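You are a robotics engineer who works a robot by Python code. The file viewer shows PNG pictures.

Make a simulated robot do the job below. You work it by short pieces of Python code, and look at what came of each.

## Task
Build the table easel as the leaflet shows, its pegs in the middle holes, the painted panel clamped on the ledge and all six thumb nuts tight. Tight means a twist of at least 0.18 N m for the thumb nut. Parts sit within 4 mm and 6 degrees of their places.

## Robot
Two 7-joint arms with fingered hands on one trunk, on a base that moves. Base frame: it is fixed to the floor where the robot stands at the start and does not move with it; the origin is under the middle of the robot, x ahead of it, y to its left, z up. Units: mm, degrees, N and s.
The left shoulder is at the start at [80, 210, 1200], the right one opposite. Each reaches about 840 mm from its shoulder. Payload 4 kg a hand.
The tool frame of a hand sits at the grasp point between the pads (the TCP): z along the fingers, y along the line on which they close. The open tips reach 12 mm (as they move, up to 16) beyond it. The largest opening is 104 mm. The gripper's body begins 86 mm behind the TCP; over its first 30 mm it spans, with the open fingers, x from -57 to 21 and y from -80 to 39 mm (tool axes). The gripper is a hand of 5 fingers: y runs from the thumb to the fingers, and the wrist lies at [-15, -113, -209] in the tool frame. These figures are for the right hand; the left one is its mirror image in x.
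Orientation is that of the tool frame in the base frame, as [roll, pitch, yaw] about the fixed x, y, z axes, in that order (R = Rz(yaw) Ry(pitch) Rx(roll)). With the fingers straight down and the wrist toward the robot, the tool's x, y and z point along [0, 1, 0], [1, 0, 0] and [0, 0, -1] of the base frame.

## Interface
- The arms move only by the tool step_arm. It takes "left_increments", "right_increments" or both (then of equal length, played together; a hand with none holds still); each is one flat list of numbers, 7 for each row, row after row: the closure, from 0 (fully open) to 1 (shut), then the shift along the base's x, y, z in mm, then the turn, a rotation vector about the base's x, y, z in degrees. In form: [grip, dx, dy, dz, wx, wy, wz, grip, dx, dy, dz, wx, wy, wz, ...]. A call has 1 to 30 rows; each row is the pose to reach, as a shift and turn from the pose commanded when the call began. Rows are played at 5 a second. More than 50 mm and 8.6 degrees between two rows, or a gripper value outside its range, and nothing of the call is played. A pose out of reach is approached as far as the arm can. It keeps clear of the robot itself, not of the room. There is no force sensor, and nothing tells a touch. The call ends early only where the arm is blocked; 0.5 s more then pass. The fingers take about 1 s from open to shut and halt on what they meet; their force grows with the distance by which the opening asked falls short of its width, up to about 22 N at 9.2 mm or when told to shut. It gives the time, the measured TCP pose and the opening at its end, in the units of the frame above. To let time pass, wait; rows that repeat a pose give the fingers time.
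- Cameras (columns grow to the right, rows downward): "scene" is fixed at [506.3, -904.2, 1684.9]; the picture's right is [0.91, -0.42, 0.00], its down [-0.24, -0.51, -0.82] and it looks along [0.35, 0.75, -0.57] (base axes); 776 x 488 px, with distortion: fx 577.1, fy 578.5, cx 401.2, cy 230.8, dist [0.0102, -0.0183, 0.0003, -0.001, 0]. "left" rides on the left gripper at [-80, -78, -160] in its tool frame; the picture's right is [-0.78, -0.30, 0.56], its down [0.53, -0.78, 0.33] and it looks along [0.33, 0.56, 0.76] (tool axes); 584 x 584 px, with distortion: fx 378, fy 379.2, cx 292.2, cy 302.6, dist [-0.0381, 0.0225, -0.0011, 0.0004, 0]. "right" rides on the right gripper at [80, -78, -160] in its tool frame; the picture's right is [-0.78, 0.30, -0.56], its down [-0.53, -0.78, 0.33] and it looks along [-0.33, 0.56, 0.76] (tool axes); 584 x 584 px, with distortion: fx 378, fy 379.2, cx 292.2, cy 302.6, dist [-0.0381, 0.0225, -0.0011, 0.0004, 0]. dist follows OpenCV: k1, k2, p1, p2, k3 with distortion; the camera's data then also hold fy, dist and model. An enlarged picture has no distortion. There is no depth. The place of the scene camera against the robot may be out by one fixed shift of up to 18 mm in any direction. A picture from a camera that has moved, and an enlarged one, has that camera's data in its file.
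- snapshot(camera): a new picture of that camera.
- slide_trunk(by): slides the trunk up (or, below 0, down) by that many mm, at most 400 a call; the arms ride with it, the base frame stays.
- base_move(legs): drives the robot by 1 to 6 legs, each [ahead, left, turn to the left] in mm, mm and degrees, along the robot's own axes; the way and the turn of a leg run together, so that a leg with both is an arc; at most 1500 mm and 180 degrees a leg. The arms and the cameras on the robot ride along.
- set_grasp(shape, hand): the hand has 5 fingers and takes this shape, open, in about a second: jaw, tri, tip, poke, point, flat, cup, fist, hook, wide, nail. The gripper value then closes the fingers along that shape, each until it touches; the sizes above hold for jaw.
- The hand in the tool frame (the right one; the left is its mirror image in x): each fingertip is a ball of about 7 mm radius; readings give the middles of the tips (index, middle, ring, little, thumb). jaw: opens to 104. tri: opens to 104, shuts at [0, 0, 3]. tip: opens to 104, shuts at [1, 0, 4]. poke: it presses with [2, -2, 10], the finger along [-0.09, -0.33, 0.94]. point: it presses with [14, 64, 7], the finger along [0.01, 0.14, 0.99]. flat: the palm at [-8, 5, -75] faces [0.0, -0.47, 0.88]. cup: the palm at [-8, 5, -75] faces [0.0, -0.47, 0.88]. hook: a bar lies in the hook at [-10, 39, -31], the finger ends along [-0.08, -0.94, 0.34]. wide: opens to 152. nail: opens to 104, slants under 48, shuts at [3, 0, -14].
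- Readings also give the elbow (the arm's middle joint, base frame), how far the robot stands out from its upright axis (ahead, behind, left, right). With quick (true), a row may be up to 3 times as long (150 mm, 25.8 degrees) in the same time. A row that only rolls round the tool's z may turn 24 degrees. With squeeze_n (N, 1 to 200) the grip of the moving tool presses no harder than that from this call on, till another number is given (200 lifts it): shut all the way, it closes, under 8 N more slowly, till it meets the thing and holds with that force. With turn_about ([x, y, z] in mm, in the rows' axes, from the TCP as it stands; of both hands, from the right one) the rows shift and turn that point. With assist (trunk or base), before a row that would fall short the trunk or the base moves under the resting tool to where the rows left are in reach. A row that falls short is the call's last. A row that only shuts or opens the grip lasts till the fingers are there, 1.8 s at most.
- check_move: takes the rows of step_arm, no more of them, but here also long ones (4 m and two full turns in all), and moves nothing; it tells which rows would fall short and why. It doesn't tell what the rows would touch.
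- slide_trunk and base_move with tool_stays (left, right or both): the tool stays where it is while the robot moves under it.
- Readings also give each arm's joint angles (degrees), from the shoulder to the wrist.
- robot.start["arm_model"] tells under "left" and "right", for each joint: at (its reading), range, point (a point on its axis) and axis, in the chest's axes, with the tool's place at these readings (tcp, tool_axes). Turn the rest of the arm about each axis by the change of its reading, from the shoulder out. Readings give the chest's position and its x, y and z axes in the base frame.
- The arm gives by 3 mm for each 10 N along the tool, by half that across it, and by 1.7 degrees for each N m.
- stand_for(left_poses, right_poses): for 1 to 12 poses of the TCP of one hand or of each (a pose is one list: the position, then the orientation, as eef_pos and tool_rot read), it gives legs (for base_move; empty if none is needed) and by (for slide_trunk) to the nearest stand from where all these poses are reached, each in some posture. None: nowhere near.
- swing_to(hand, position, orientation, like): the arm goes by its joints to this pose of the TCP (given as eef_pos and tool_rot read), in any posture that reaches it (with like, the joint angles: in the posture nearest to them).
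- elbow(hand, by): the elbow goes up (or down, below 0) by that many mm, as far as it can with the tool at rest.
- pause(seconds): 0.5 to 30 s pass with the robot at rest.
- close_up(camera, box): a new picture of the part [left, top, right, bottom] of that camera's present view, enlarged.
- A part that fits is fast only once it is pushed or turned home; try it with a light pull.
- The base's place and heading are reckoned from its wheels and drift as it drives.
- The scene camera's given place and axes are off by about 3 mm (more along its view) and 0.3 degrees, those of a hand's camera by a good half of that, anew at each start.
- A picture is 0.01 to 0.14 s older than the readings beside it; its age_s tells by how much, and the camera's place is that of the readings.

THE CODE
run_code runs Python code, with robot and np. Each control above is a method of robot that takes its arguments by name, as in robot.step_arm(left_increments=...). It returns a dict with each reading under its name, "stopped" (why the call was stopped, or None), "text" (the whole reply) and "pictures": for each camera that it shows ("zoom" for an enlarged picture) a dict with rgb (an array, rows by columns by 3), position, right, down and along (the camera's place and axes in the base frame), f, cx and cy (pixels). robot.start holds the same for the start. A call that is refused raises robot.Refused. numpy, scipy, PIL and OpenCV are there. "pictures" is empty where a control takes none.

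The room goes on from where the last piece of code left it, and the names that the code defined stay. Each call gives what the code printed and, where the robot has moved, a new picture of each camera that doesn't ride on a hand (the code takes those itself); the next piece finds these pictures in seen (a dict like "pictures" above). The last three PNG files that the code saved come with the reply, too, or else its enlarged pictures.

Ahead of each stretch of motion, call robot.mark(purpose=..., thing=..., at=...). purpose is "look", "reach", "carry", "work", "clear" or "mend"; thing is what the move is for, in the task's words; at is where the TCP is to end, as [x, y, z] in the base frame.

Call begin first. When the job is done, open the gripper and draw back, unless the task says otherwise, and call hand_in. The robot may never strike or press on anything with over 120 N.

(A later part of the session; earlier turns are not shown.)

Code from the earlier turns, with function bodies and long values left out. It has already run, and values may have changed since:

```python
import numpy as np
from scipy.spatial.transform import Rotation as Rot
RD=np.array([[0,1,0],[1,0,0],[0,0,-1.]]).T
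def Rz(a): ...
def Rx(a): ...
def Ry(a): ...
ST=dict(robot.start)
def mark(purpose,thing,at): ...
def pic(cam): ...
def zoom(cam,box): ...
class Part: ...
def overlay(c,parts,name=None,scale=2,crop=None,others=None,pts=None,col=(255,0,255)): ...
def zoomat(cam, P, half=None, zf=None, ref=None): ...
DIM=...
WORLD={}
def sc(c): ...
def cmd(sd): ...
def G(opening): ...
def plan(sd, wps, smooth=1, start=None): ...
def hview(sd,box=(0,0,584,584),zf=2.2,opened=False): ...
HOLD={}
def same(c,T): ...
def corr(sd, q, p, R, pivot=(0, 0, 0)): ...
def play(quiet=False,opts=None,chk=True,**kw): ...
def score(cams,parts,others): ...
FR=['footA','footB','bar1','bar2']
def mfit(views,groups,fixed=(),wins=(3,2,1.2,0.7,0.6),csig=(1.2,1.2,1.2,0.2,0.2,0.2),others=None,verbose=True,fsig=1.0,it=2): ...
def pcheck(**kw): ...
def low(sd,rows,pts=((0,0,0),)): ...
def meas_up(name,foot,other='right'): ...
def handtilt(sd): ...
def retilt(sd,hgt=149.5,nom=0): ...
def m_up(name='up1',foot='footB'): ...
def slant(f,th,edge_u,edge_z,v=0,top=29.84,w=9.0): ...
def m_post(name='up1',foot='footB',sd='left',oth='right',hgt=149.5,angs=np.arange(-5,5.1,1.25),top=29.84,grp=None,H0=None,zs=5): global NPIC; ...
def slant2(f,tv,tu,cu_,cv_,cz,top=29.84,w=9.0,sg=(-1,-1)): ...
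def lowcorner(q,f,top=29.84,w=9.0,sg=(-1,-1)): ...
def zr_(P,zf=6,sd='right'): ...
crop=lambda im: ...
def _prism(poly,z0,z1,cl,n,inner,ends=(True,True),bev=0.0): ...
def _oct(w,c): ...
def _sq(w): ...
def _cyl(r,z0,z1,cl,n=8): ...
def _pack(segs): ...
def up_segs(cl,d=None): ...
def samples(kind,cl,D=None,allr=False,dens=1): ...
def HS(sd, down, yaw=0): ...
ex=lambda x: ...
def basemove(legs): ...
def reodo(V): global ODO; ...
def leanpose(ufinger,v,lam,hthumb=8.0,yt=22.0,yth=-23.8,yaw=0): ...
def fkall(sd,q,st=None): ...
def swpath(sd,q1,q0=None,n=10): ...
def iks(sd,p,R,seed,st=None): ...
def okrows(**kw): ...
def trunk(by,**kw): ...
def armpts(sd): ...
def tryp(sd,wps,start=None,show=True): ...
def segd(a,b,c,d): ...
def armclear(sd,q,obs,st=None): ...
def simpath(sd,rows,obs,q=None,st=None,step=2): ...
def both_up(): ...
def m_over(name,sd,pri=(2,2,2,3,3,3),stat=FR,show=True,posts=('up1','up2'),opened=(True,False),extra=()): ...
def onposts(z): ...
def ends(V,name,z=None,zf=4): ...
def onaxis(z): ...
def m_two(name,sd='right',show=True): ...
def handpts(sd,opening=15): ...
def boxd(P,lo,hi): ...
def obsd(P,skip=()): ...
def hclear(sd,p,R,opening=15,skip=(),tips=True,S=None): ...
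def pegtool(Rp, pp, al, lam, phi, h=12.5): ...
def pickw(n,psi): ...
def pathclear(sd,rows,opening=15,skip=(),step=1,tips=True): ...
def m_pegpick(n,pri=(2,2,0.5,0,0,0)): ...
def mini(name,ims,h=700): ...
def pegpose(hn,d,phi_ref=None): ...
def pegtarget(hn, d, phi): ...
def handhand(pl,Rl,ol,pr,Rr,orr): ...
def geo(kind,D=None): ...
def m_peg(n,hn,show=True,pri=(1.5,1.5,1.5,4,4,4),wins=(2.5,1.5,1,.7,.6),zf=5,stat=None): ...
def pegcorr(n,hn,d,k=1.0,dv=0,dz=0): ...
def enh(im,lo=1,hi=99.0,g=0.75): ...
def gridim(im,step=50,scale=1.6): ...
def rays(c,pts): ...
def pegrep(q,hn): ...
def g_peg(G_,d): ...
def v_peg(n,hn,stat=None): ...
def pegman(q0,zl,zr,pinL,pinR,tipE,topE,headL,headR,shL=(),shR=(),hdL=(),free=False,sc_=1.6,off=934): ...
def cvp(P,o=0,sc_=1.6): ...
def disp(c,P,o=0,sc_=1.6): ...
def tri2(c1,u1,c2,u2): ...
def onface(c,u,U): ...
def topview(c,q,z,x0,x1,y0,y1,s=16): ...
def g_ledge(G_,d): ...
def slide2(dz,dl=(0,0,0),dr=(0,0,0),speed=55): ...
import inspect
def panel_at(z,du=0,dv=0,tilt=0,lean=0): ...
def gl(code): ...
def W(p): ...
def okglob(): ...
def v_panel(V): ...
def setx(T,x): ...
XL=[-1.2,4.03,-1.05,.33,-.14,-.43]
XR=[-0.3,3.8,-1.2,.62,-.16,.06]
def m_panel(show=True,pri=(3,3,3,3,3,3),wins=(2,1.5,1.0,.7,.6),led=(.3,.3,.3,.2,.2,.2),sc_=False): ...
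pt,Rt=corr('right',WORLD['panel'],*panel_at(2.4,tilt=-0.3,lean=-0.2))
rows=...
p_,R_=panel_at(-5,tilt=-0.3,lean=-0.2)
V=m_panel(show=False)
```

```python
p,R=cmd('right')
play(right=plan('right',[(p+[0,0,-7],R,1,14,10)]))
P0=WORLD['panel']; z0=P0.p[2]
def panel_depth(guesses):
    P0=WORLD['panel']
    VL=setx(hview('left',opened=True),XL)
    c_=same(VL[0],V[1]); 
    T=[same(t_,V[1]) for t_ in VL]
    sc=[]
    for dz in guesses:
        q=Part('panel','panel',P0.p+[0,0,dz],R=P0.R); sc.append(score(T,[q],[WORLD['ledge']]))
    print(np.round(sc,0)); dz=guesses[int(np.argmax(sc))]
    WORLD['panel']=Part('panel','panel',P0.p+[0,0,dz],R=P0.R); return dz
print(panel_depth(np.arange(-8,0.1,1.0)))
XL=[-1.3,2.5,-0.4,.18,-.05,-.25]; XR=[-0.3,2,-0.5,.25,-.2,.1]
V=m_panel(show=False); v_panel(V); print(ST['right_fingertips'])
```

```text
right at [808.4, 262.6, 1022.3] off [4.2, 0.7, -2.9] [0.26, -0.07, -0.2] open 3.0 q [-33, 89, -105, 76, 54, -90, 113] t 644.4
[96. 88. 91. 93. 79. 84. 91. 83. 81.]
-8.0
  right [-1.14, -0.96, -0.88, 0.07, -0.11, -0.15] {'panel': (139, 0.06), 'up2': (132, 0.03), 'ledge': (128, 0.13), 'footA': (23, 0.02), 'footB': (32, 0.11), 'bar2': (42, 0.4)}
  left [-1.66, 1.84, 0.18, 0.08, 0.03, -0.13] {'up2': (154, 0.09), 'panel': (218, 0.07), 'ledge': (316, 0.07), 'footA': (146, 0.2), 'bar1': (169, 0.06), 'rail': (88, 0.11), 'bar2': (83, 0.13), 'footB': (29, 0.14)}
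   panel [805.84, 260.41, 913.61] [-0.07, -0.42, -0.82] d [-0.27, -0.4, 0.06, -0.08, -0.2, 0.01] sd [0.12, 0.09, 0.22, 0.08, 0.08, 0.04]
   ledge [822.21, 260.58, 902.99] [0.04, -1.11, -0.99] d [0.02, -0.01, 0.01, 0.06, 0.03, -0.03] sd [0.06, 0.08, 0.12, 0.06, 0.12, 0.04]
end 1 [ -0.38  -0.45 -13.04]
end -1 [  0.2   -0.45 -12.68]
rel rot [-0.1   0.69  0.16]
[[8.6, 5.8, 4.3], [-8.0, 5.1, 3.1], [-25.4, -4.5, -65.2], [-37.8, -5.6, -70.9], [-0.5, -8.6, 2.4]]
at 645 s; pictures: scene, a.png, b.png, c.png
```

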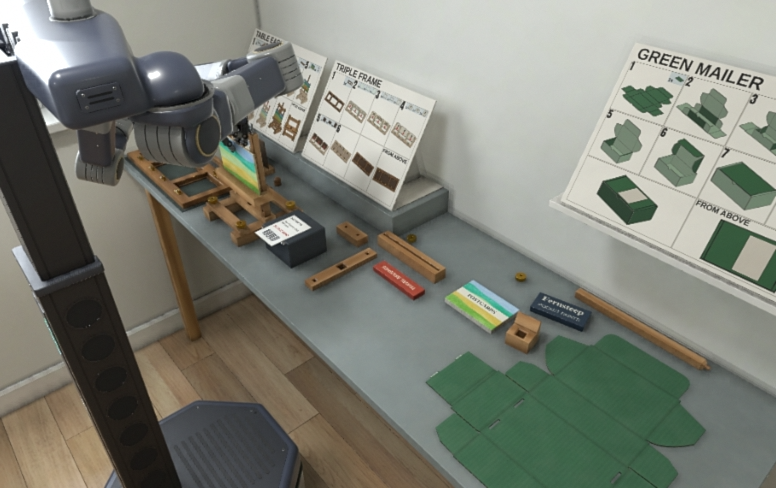

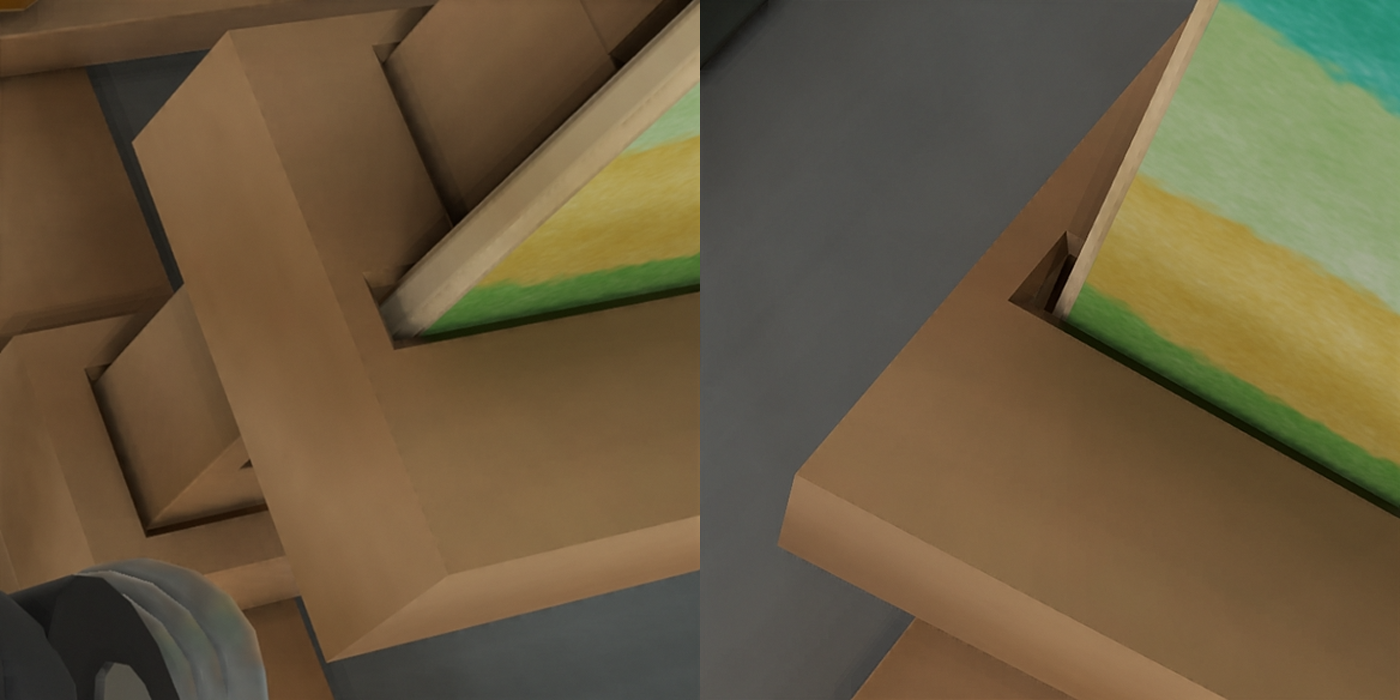

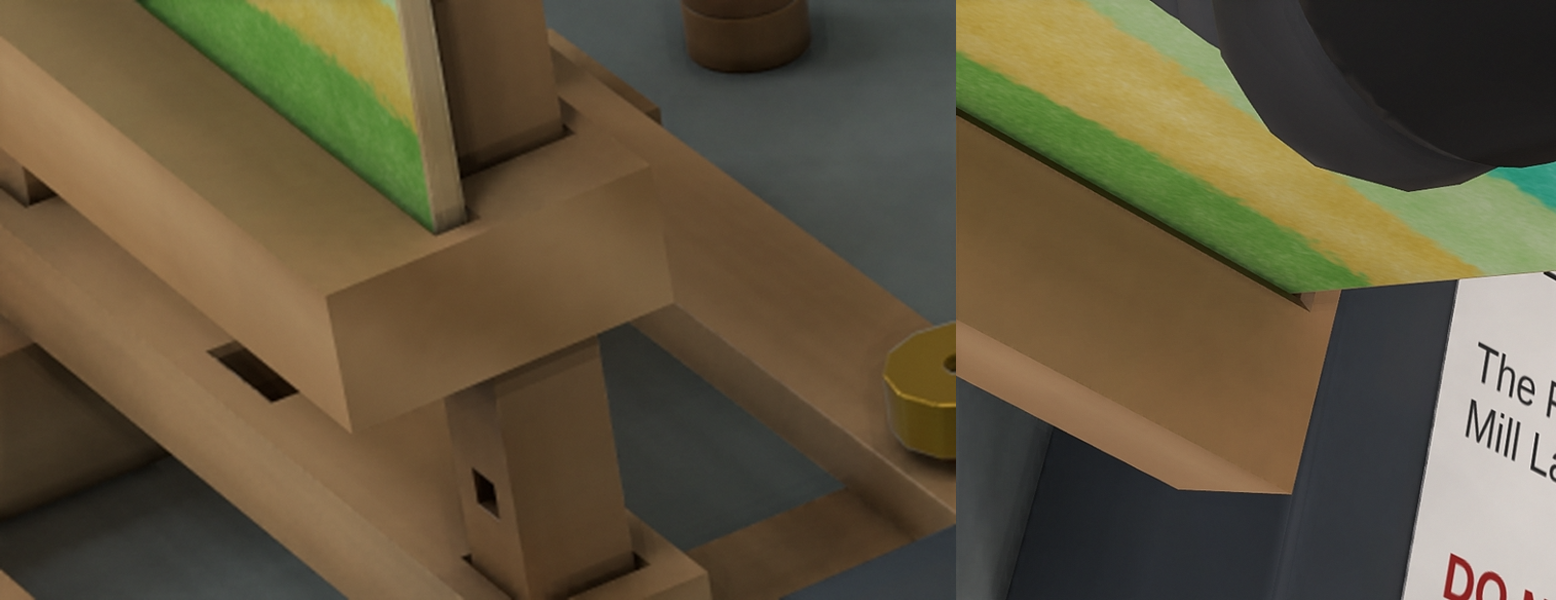

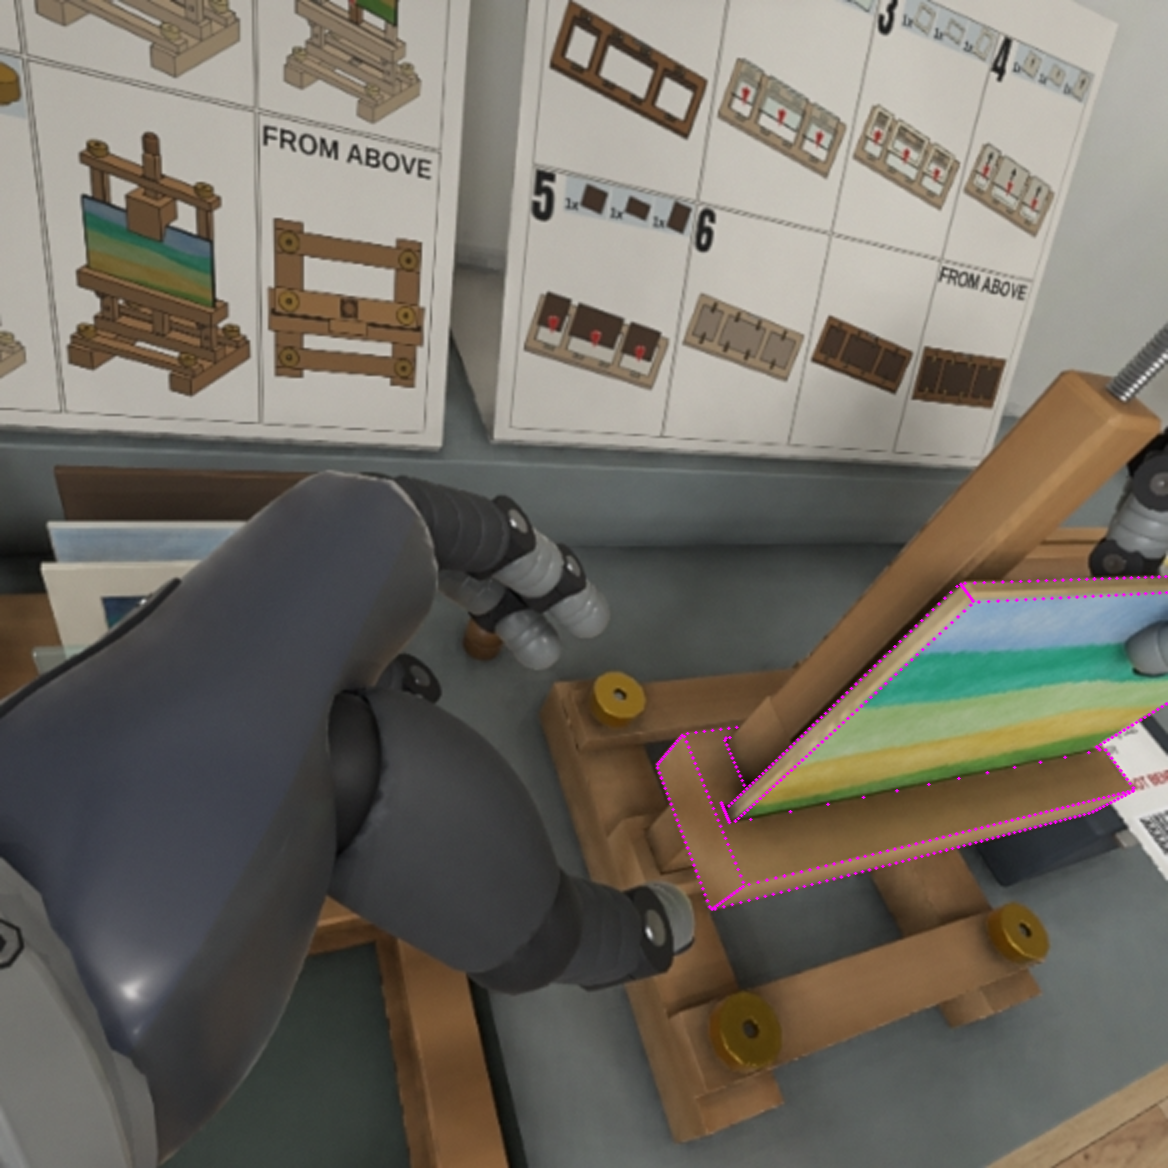

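```python
p,R=cmd('right')
play(right=plan('right',[(p+[0,0,-7],R,1,12,10)]))
P0=WORLD['panel']; best_=None
for dz in (-7,-5,-3,-1):
    WORLD['panel']=Part('panel','panel',P0.p+[0,0,dz],R=P0.R)
    V=m_panel(show=False)
    if dz==-5: break
v_panel(V); print(ST['right_fingertips'])
```

```text
right at [807.8, 261.0, 1016.8] off [3.6, -0.9, -1.4] [0.26, -0.17, -0.2] open 2.8 q [-33, 89, -106, 76, 53, -90, 113] t 645.9
  right [-0.91, 1.68, -0.96, 0.23, 0.25, 0.05] {'panel': (163, 0.06), 'up2': (77, 0.26), 'ledge': (178, 0.05), 'footA': (27, 0.11), 'footB': (92, 0.14), 'bar2': (118, 0.23)}
  left [-1.7, 2.54, -0.11, 0.17, 0.02, -0.2] {'up2': (155, 0.11), 'panel': (222, 0.09), 'ledge': (320, 0.07), 'footA': (145, 0.19), 'footB': (35, 0.06), 'bar1': (163, 0.06), 'rail': (90, 0.08), 'bar2': (83, 0.12)}
   panel [805.81, 260.72, 907.44] [0.5, -0.14, -0.8] d [0.5, -0.8, 0.83, 0.58, 0.27, 0.02] sd [0.11, 0.12, 0.2, 0.09, 0.08, 0.04]
   ledge [822.26, 260.17, 902.64] [-0.1, -1.13, -0.96] d [0.04, -0.41, -0.35, -0.14, -0.02, 0.03] sd [0.06, 0.08, 0.12, 0.06, 0.1, 0.03]
end 1 [ -0.54   0.26 -17.6 ]
end -1 [ -0.04   0.27 -19.73]
rel rot [0.61 0.99 0.15]
  right [-0.16, 1.88, -0.76, 0.26, 0.13, 0.06] {'panel': (159, 0.08), 'up2': (33, 0.06), 'ledge': (174, 0.03), 'footA': (26, 0.11), 'footB': (91, 0.13), 'bar2': (118, 0.24)}
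  left [-1.64, 2.54, -0.1, 0.17, 0.01, -0.21] {'up2': (154, 0.1), 'panel': (221, 0.09), 'ledge': (318, 0.08), 'footA': (146, 0.19), 'footB': (35, 0.06), 'bar1': (161, 0.07), 'rail': (89, 0.09), 'bar2': (83, 0.13)}
   panel [805.61, 261.31, 907.59] [0.58, -0.07, -0.75] d [0.42, -0.35, -1.03, 0.65, 0.34, 0.08] sd [0.11, 0.13, 0.21, 0.11, 0.08, 0.04]
   ledge [822.27, 260.27, 902.69] [-0.09, -1.12, -0.94] d [0.01, 0.1, 0.05, 0.01, 0.01, 0.02] sd [0.06, 0.09, 0.13, 0.06, 0.1, 0.03]
end 1 [ -0.82   0.76 -17.4 ]
end -1 [ -0.19   0.77 -19.75]
rel rot [0.67 1.04 0.19]
[[8.6, 5.8, 4.3], [-8.0, 5.1, 3.1], [-25.4, -4.5, -65.2], [-37.8, -5.6, -70.9], [-0.5, -8.6, 2.4]]
at 646 s; pictures: scene, a.png, b.png, c.png
```

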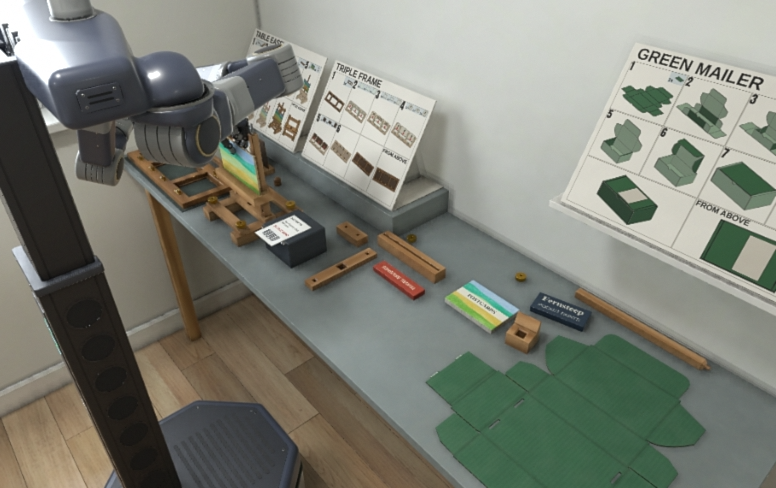

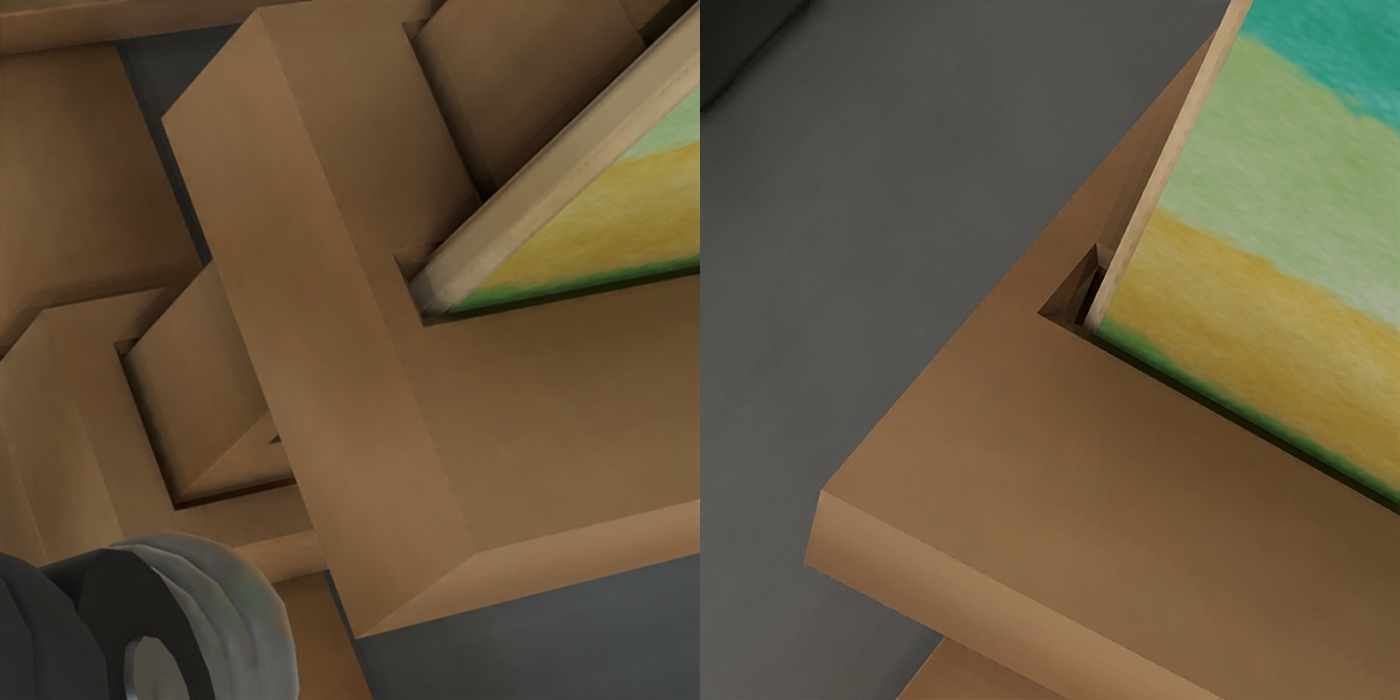

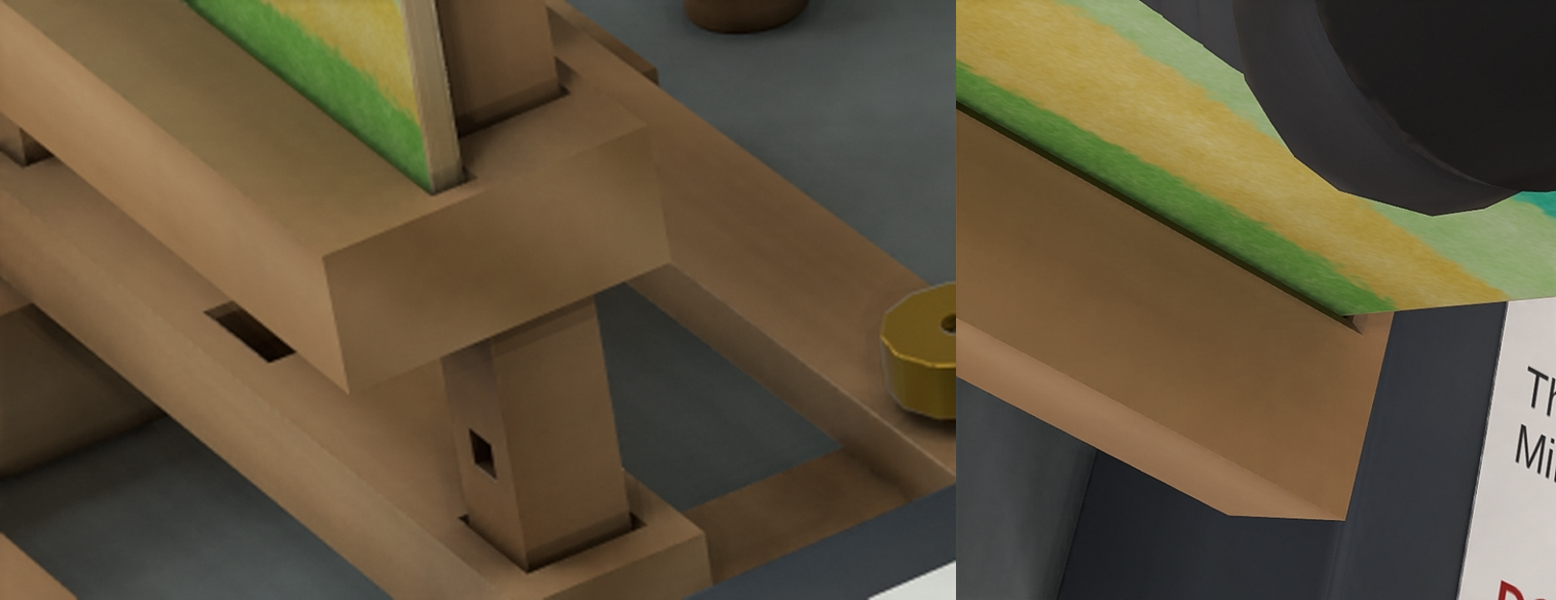

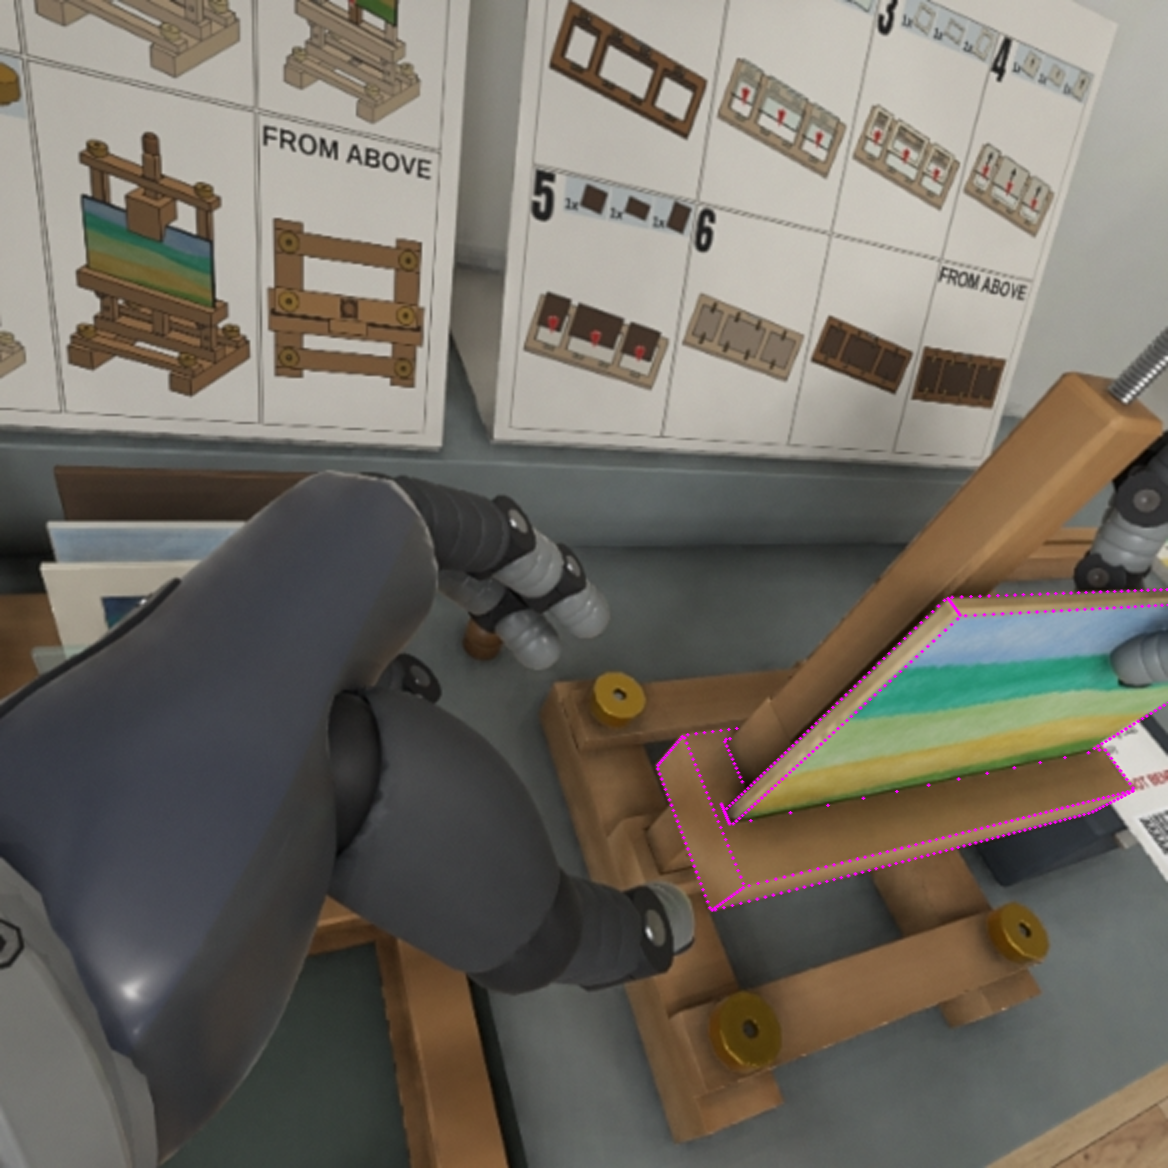

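```python
p,R=cmd('right')
mark('work','painted panel',p+[0,0,-2])
play(right=plan('right',[(p+[0,0,-2.2],R,1,10,10)]))
V=m_panel(show=False)
p,R=cmd('right')
mark('clear','painted panel',p+[0,0,110])
play(right=[(p+[0,0,2],R,G(30))]*2)
HOLD.pop('right',None)
V=m_panel(show=False); v_panel(V)
```

```text
right at [807.5, 260.8, 1016.5] off [3.3, -1.1, 0.5] [0.26, -0.17, -0.2] open 2.8 q [-33, 88, -106, 76, 53, -90, 113] t 646.4
  right [-0.77, 2.38, -1.0, 0.33, 0.22, 0.06] {'panel': (164, 0.06), 'up2': (81, 0.07), 'ledge': (178, 0.04), 'footA': (26, 0.11), 'footB': (92, 0.14), 'bar2': (119, 0.27)}
  left [-1.4, 3.03, -0.38, 0.22, -0.04, -0.26] {'up2': (157, 0.12), 'panel': (222, 0.08), 'ledge': (316, 0.08), 'footA': (147, 0.18), 'footB': (34, 0.06), 'bar1': (168, 0.08), 'rail': (90, 0.07), 'bar2': (83, 0.14)}
   panel [805.88, 260.61, 907.38] [0.49, -0.11, -0.77] d [0.2, -0.53, -0.21, -0.09, -0.04, -0.02] sd [0.11, 0.11, 0.2, 0.09, 0.08, 0.04]
   ledge [822.33, 260.03, 902.57] [-0.17, -1.12, -0.92] d [0.06, -0.24, -0.12, -0.08, -0.0, 0.02] sd [0.06, 0.08, 0.12, 0.06, 0.1, 0.03]
end 1 [ -0.53   0.3  -17.52]
end -1 [ -0.05   0.31 -19.82]
rel rot [0.66 1.01 0.15]
right at [807.8, 261.1, 1016.7] off [3.6, -0.8, -1.3] [0.26, -0.07, -0.2] open 15.3 q [-33, 88, -105, 76, 53, -90, 113] t 647.3
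  right [-0.93, 3.55, -1.83, 0.52, 0.26, 0.03] {'panel': (111, 0.04), 'up2': (73, 0.24), 'ledge': (184, 0.05), 'footA': (27, 0.15), 'footB': (90, 0.09), 'bar2': (120, 0.41)}
  left [-1.38, 4.51, -1.06, 0.38, -0.14, -0.5] {'up2': (158, 0.14), 'panel': (154, 0.3), 'ledge': (313, 0.07), 'footA': (146, 0.14), 'footB': (35, 0.26), 'bar1': (182, 0.13), 'rail': (84, 0.15), 'bar2': (82, 0.16)}
   panel [805.81, 260.15, 908.81] [-0.31, 0.64, -0.95] d [1.4, 1.04, 1.43, -0.79, 0.76, -0.18] sd [0.14, 0.11, 0.27, 0.09, 0.12, 0.05]
   ledge [822.49, 260.18, 902.51] [-0.32, -1.18, -0.67] d [0.17, 0.15, -0.06, -0.15, -0.05, 0.24] sd [0.06, 0.08, 0.12, 0.07, 0.1, 0.03]
end 1 [ -0.    -0.26 -17.16]
end -1 [ -0.96  -0.26 -17.18]
rel rot [ 0.01  1.82 -0.27]
at 647 s; pictures: scene, a.png, b.png, c.png
```

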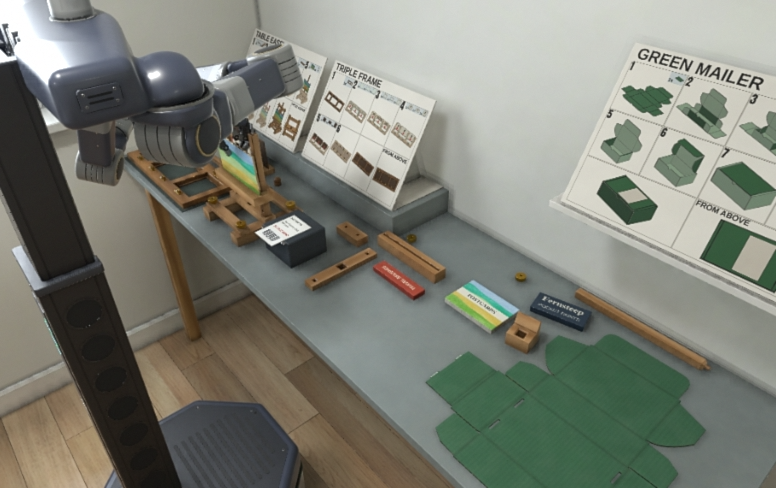

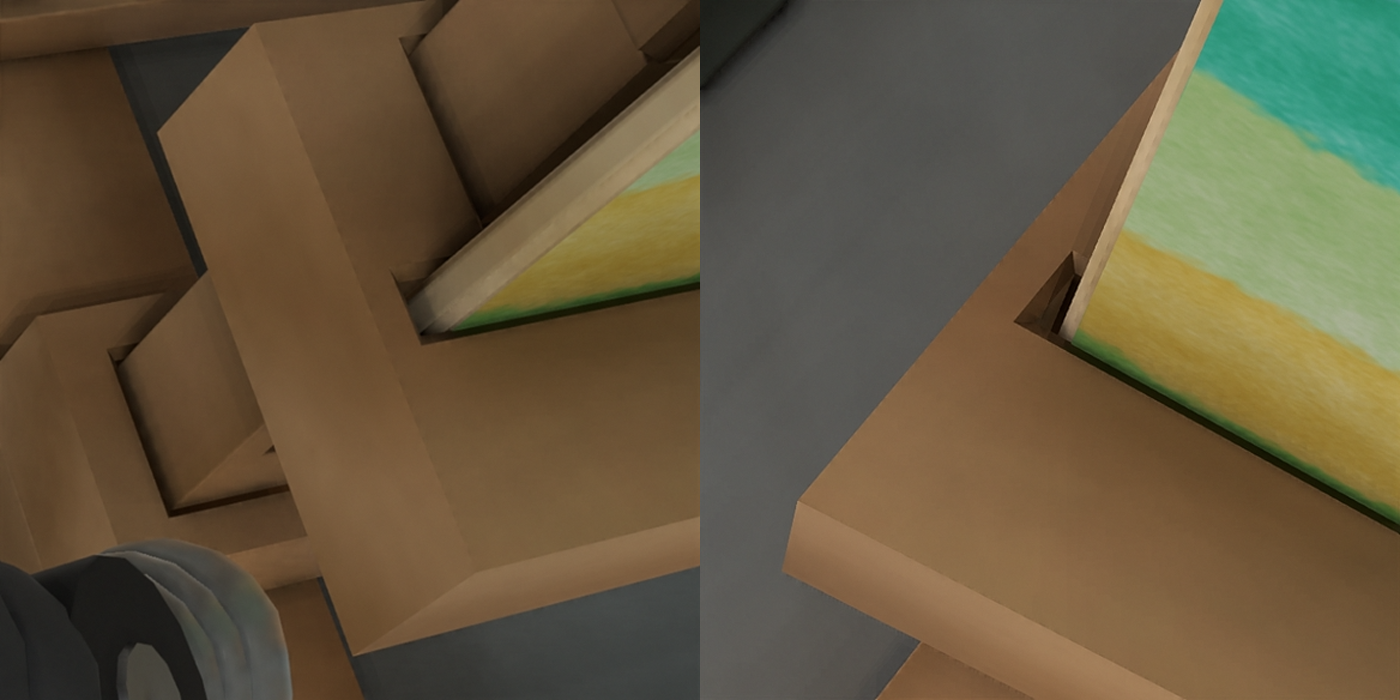

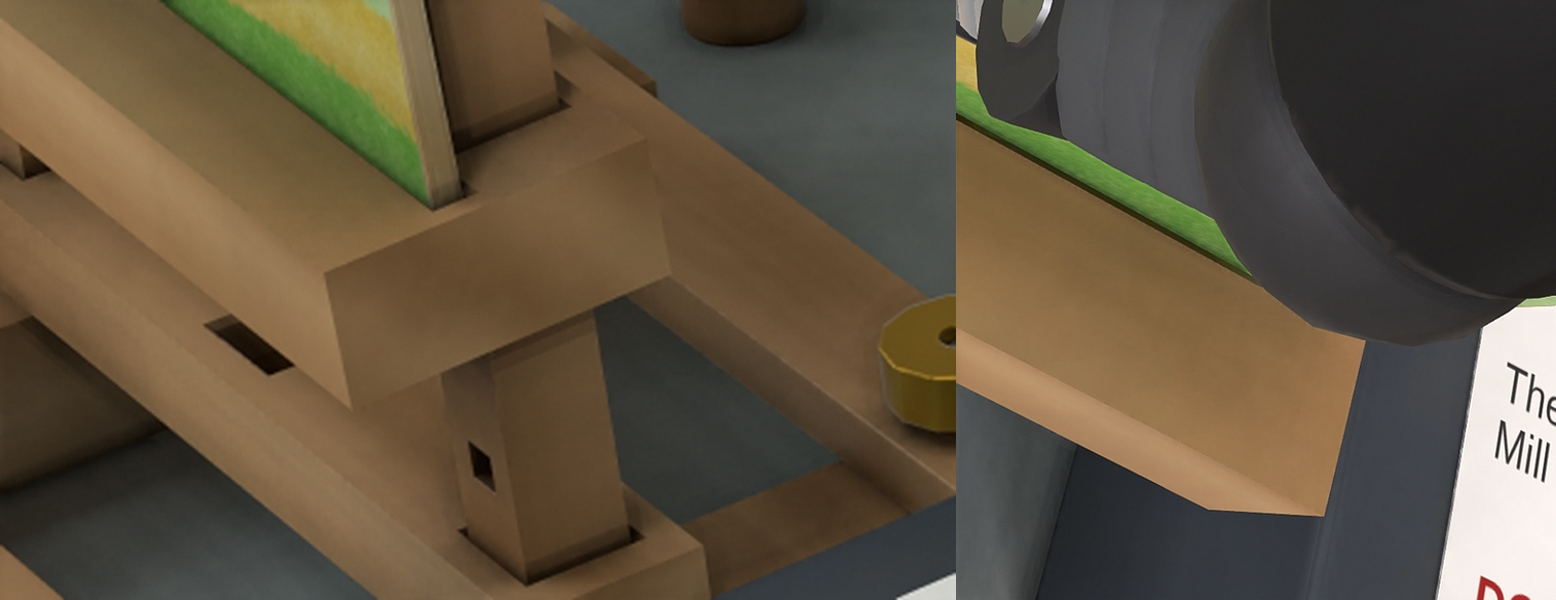

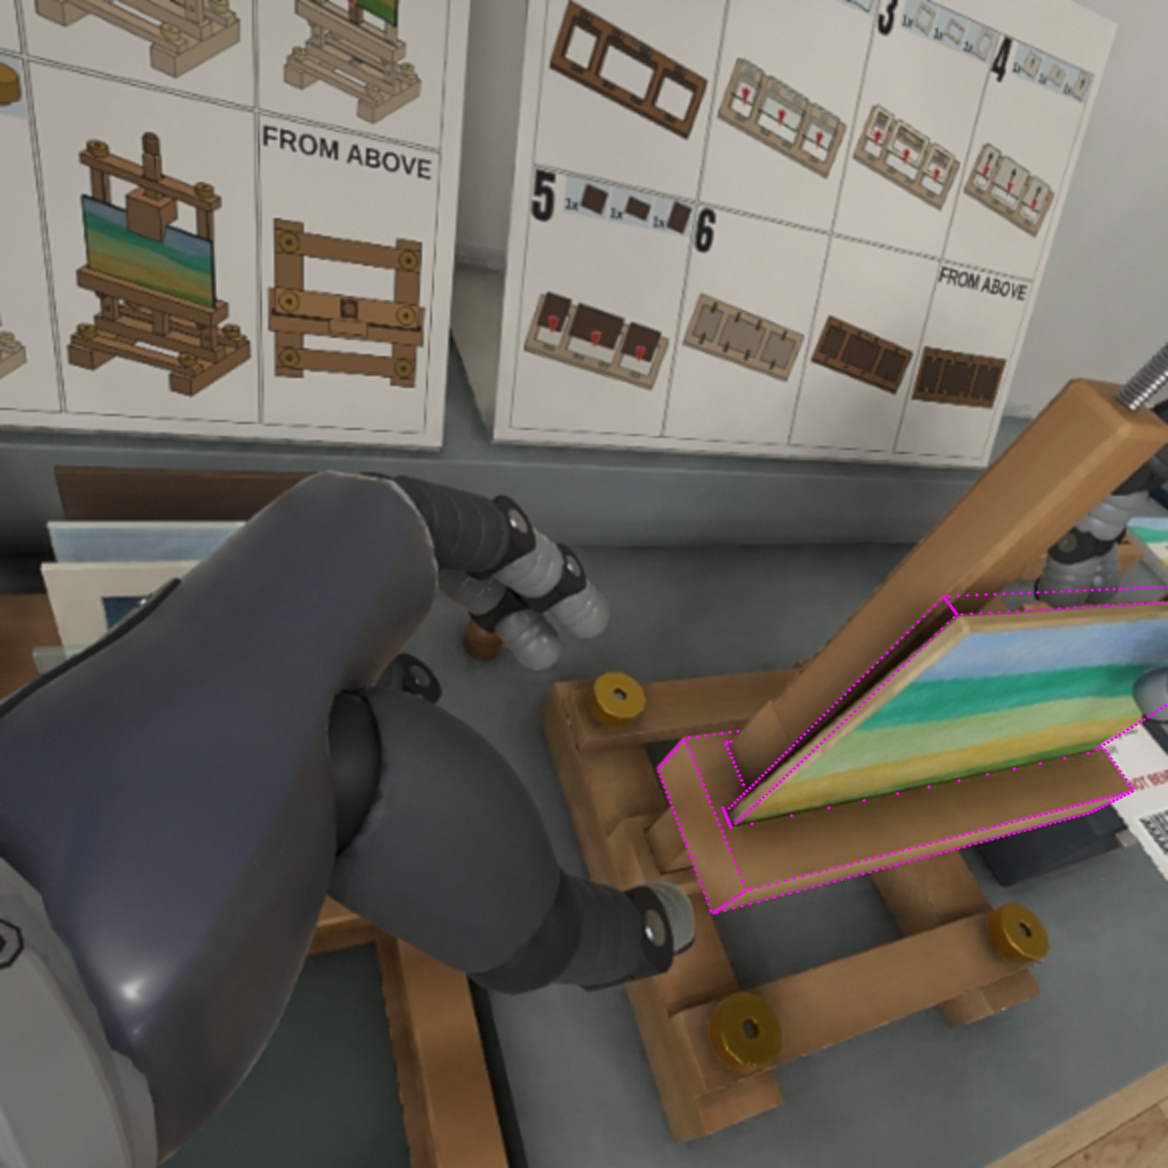

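```python
XL=[-1.3,4.2,-1.05,.35,-.14,-.45]; XR=[-0.9,3.5,-1.5,.5,.2,.03]
p_,R_=panel_at(-19,du=0.4,lean=-2.2); WORLD['panel']=Part('panel','panel',p_,R=R_)
V=m_panel(show=True); print(ST['right_fingertips'],ST['right_opening'] if 'right_opening' in ST else ST.keys())
```

```text
right [0.95, 3.96, -1.09, 0.58, -0.05, 0.03] {'panel': (163, 0.04), 'up2': (143, 0.02), 'ledge': (180, 0.04), 'footA': (27, 0.15), 'footB': (90, 0.1), 'bar2': (120, 0.41)}
  left [-1.19, 4.41, -1.07, 0.36, -0.17, -0.51] {'up2': (161, 0.12), 'panel': (213, 0.09), 'ledge': (319, 0.08), 'footA': (141, 0.14), 'footB': (36, 0.21), 'bar1': (180, 0.14), 'rail': (84, 0.15), 'up1': (1, 0.36), 'bar2': (82, 0.17)}
   panel [806.39, 260.5, 907.59] [-0.02, -1.67, -0.46] d [1.07, 0.01, 0.64, -0.01, 0.53, 0.21] sd [0.11, 0.09, 0.22, 0.08, 0.07, 0.04]
   ledge [822.47, 260.59, 902.76] [-0.26, -1.19, -0.61] d [-0.02, 0.42, 0.25, 0.07, -0.02, 0.06] sd [0.06, 0.08, 0.13, 0.07, 0.1, 0.03]
end 1 [ -0.17  -0.29 -18.22]
end -1 [  0.36  -0.28 -19.07]
rel rot [ 0.24 -0.47  0.15]
[[7.7, 13.7, 3.6], [-9.1, 13.9, 3.4], [-24.6, -5.7, -64.5], [-37.3, -5.6, -69.4], [1.1, -16.1, 2.5]] 15.3
at 647 s; pictures: a.png, b.png
```

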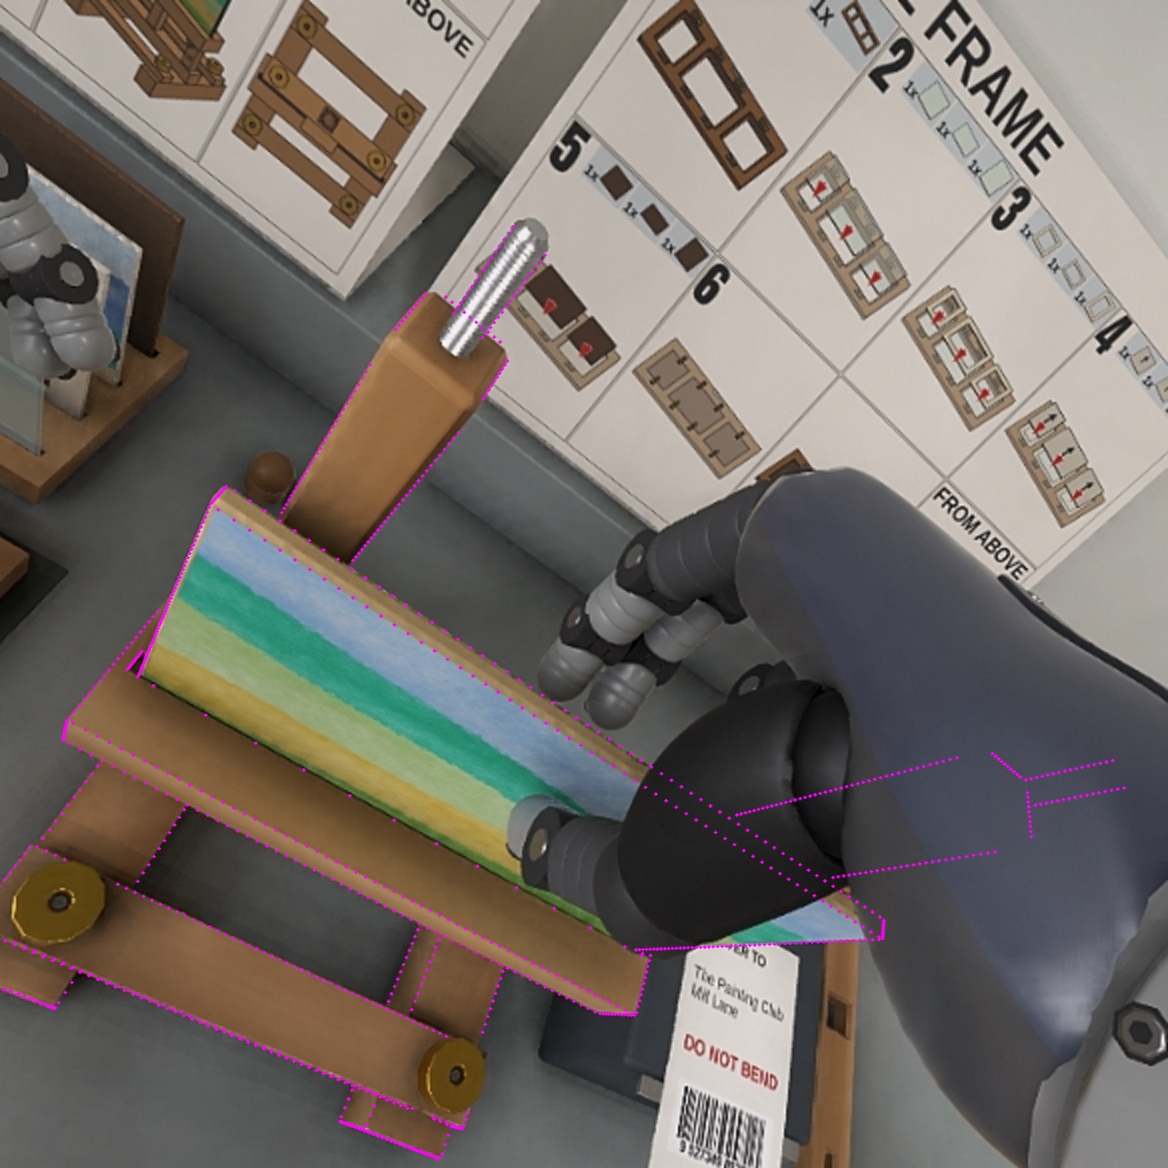

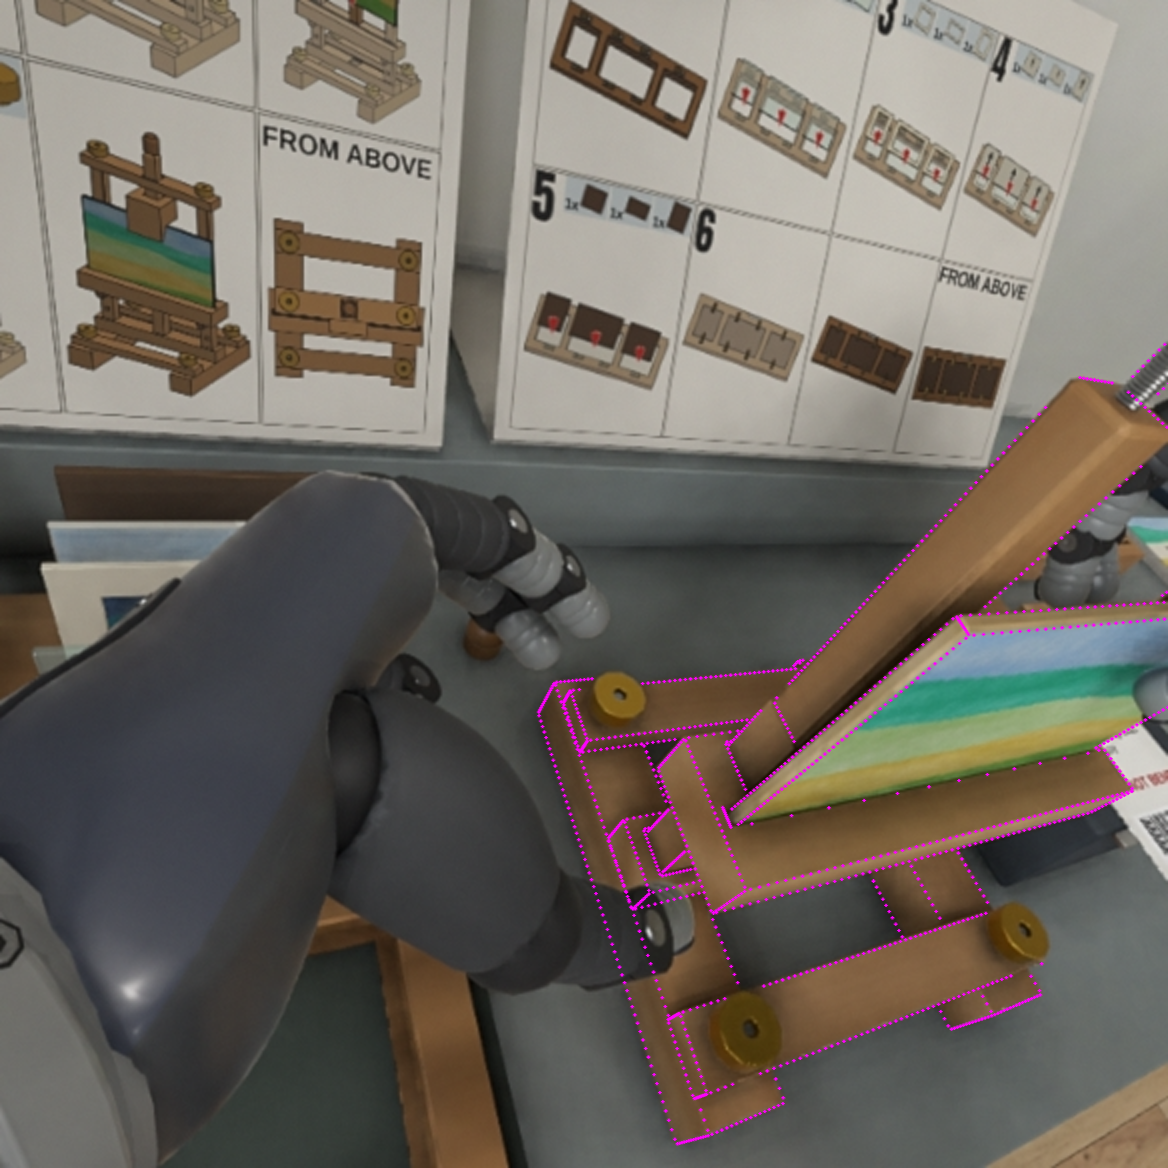

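```python
M=WORLD['mast']
z1=zoomat('scene',M.p+[0,-150,0],zf=3.6); overlay(z1,[M,WORLD['paints']],'a.png',scale=2)
z2=zoomat('scene',WORLD['clamp'].p,zf=10); 
z3=zoom('scene',[520,150,680,250])
mini('b.png',[z2['rgb'],z3['rgb']],h=600)
overlay(z2,[WORLD['clamp']],'c.png',scale=1.5)
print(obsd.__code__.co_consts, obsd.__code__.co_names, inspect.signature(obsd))
```

```text
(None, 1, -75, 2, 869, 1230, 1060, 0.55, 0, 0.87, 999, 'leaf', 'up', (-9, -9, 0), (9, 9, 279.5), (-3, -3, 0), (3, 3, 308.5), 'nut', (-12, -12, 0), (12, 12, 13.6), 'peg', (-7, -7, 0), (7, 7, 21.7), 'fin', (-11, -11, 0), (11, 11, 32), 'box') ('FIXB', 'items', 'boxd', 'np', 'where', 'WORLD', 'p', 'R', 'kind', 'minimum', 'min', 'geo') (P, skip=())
at 647 s; pictures: a.png, b.png, c.png
```

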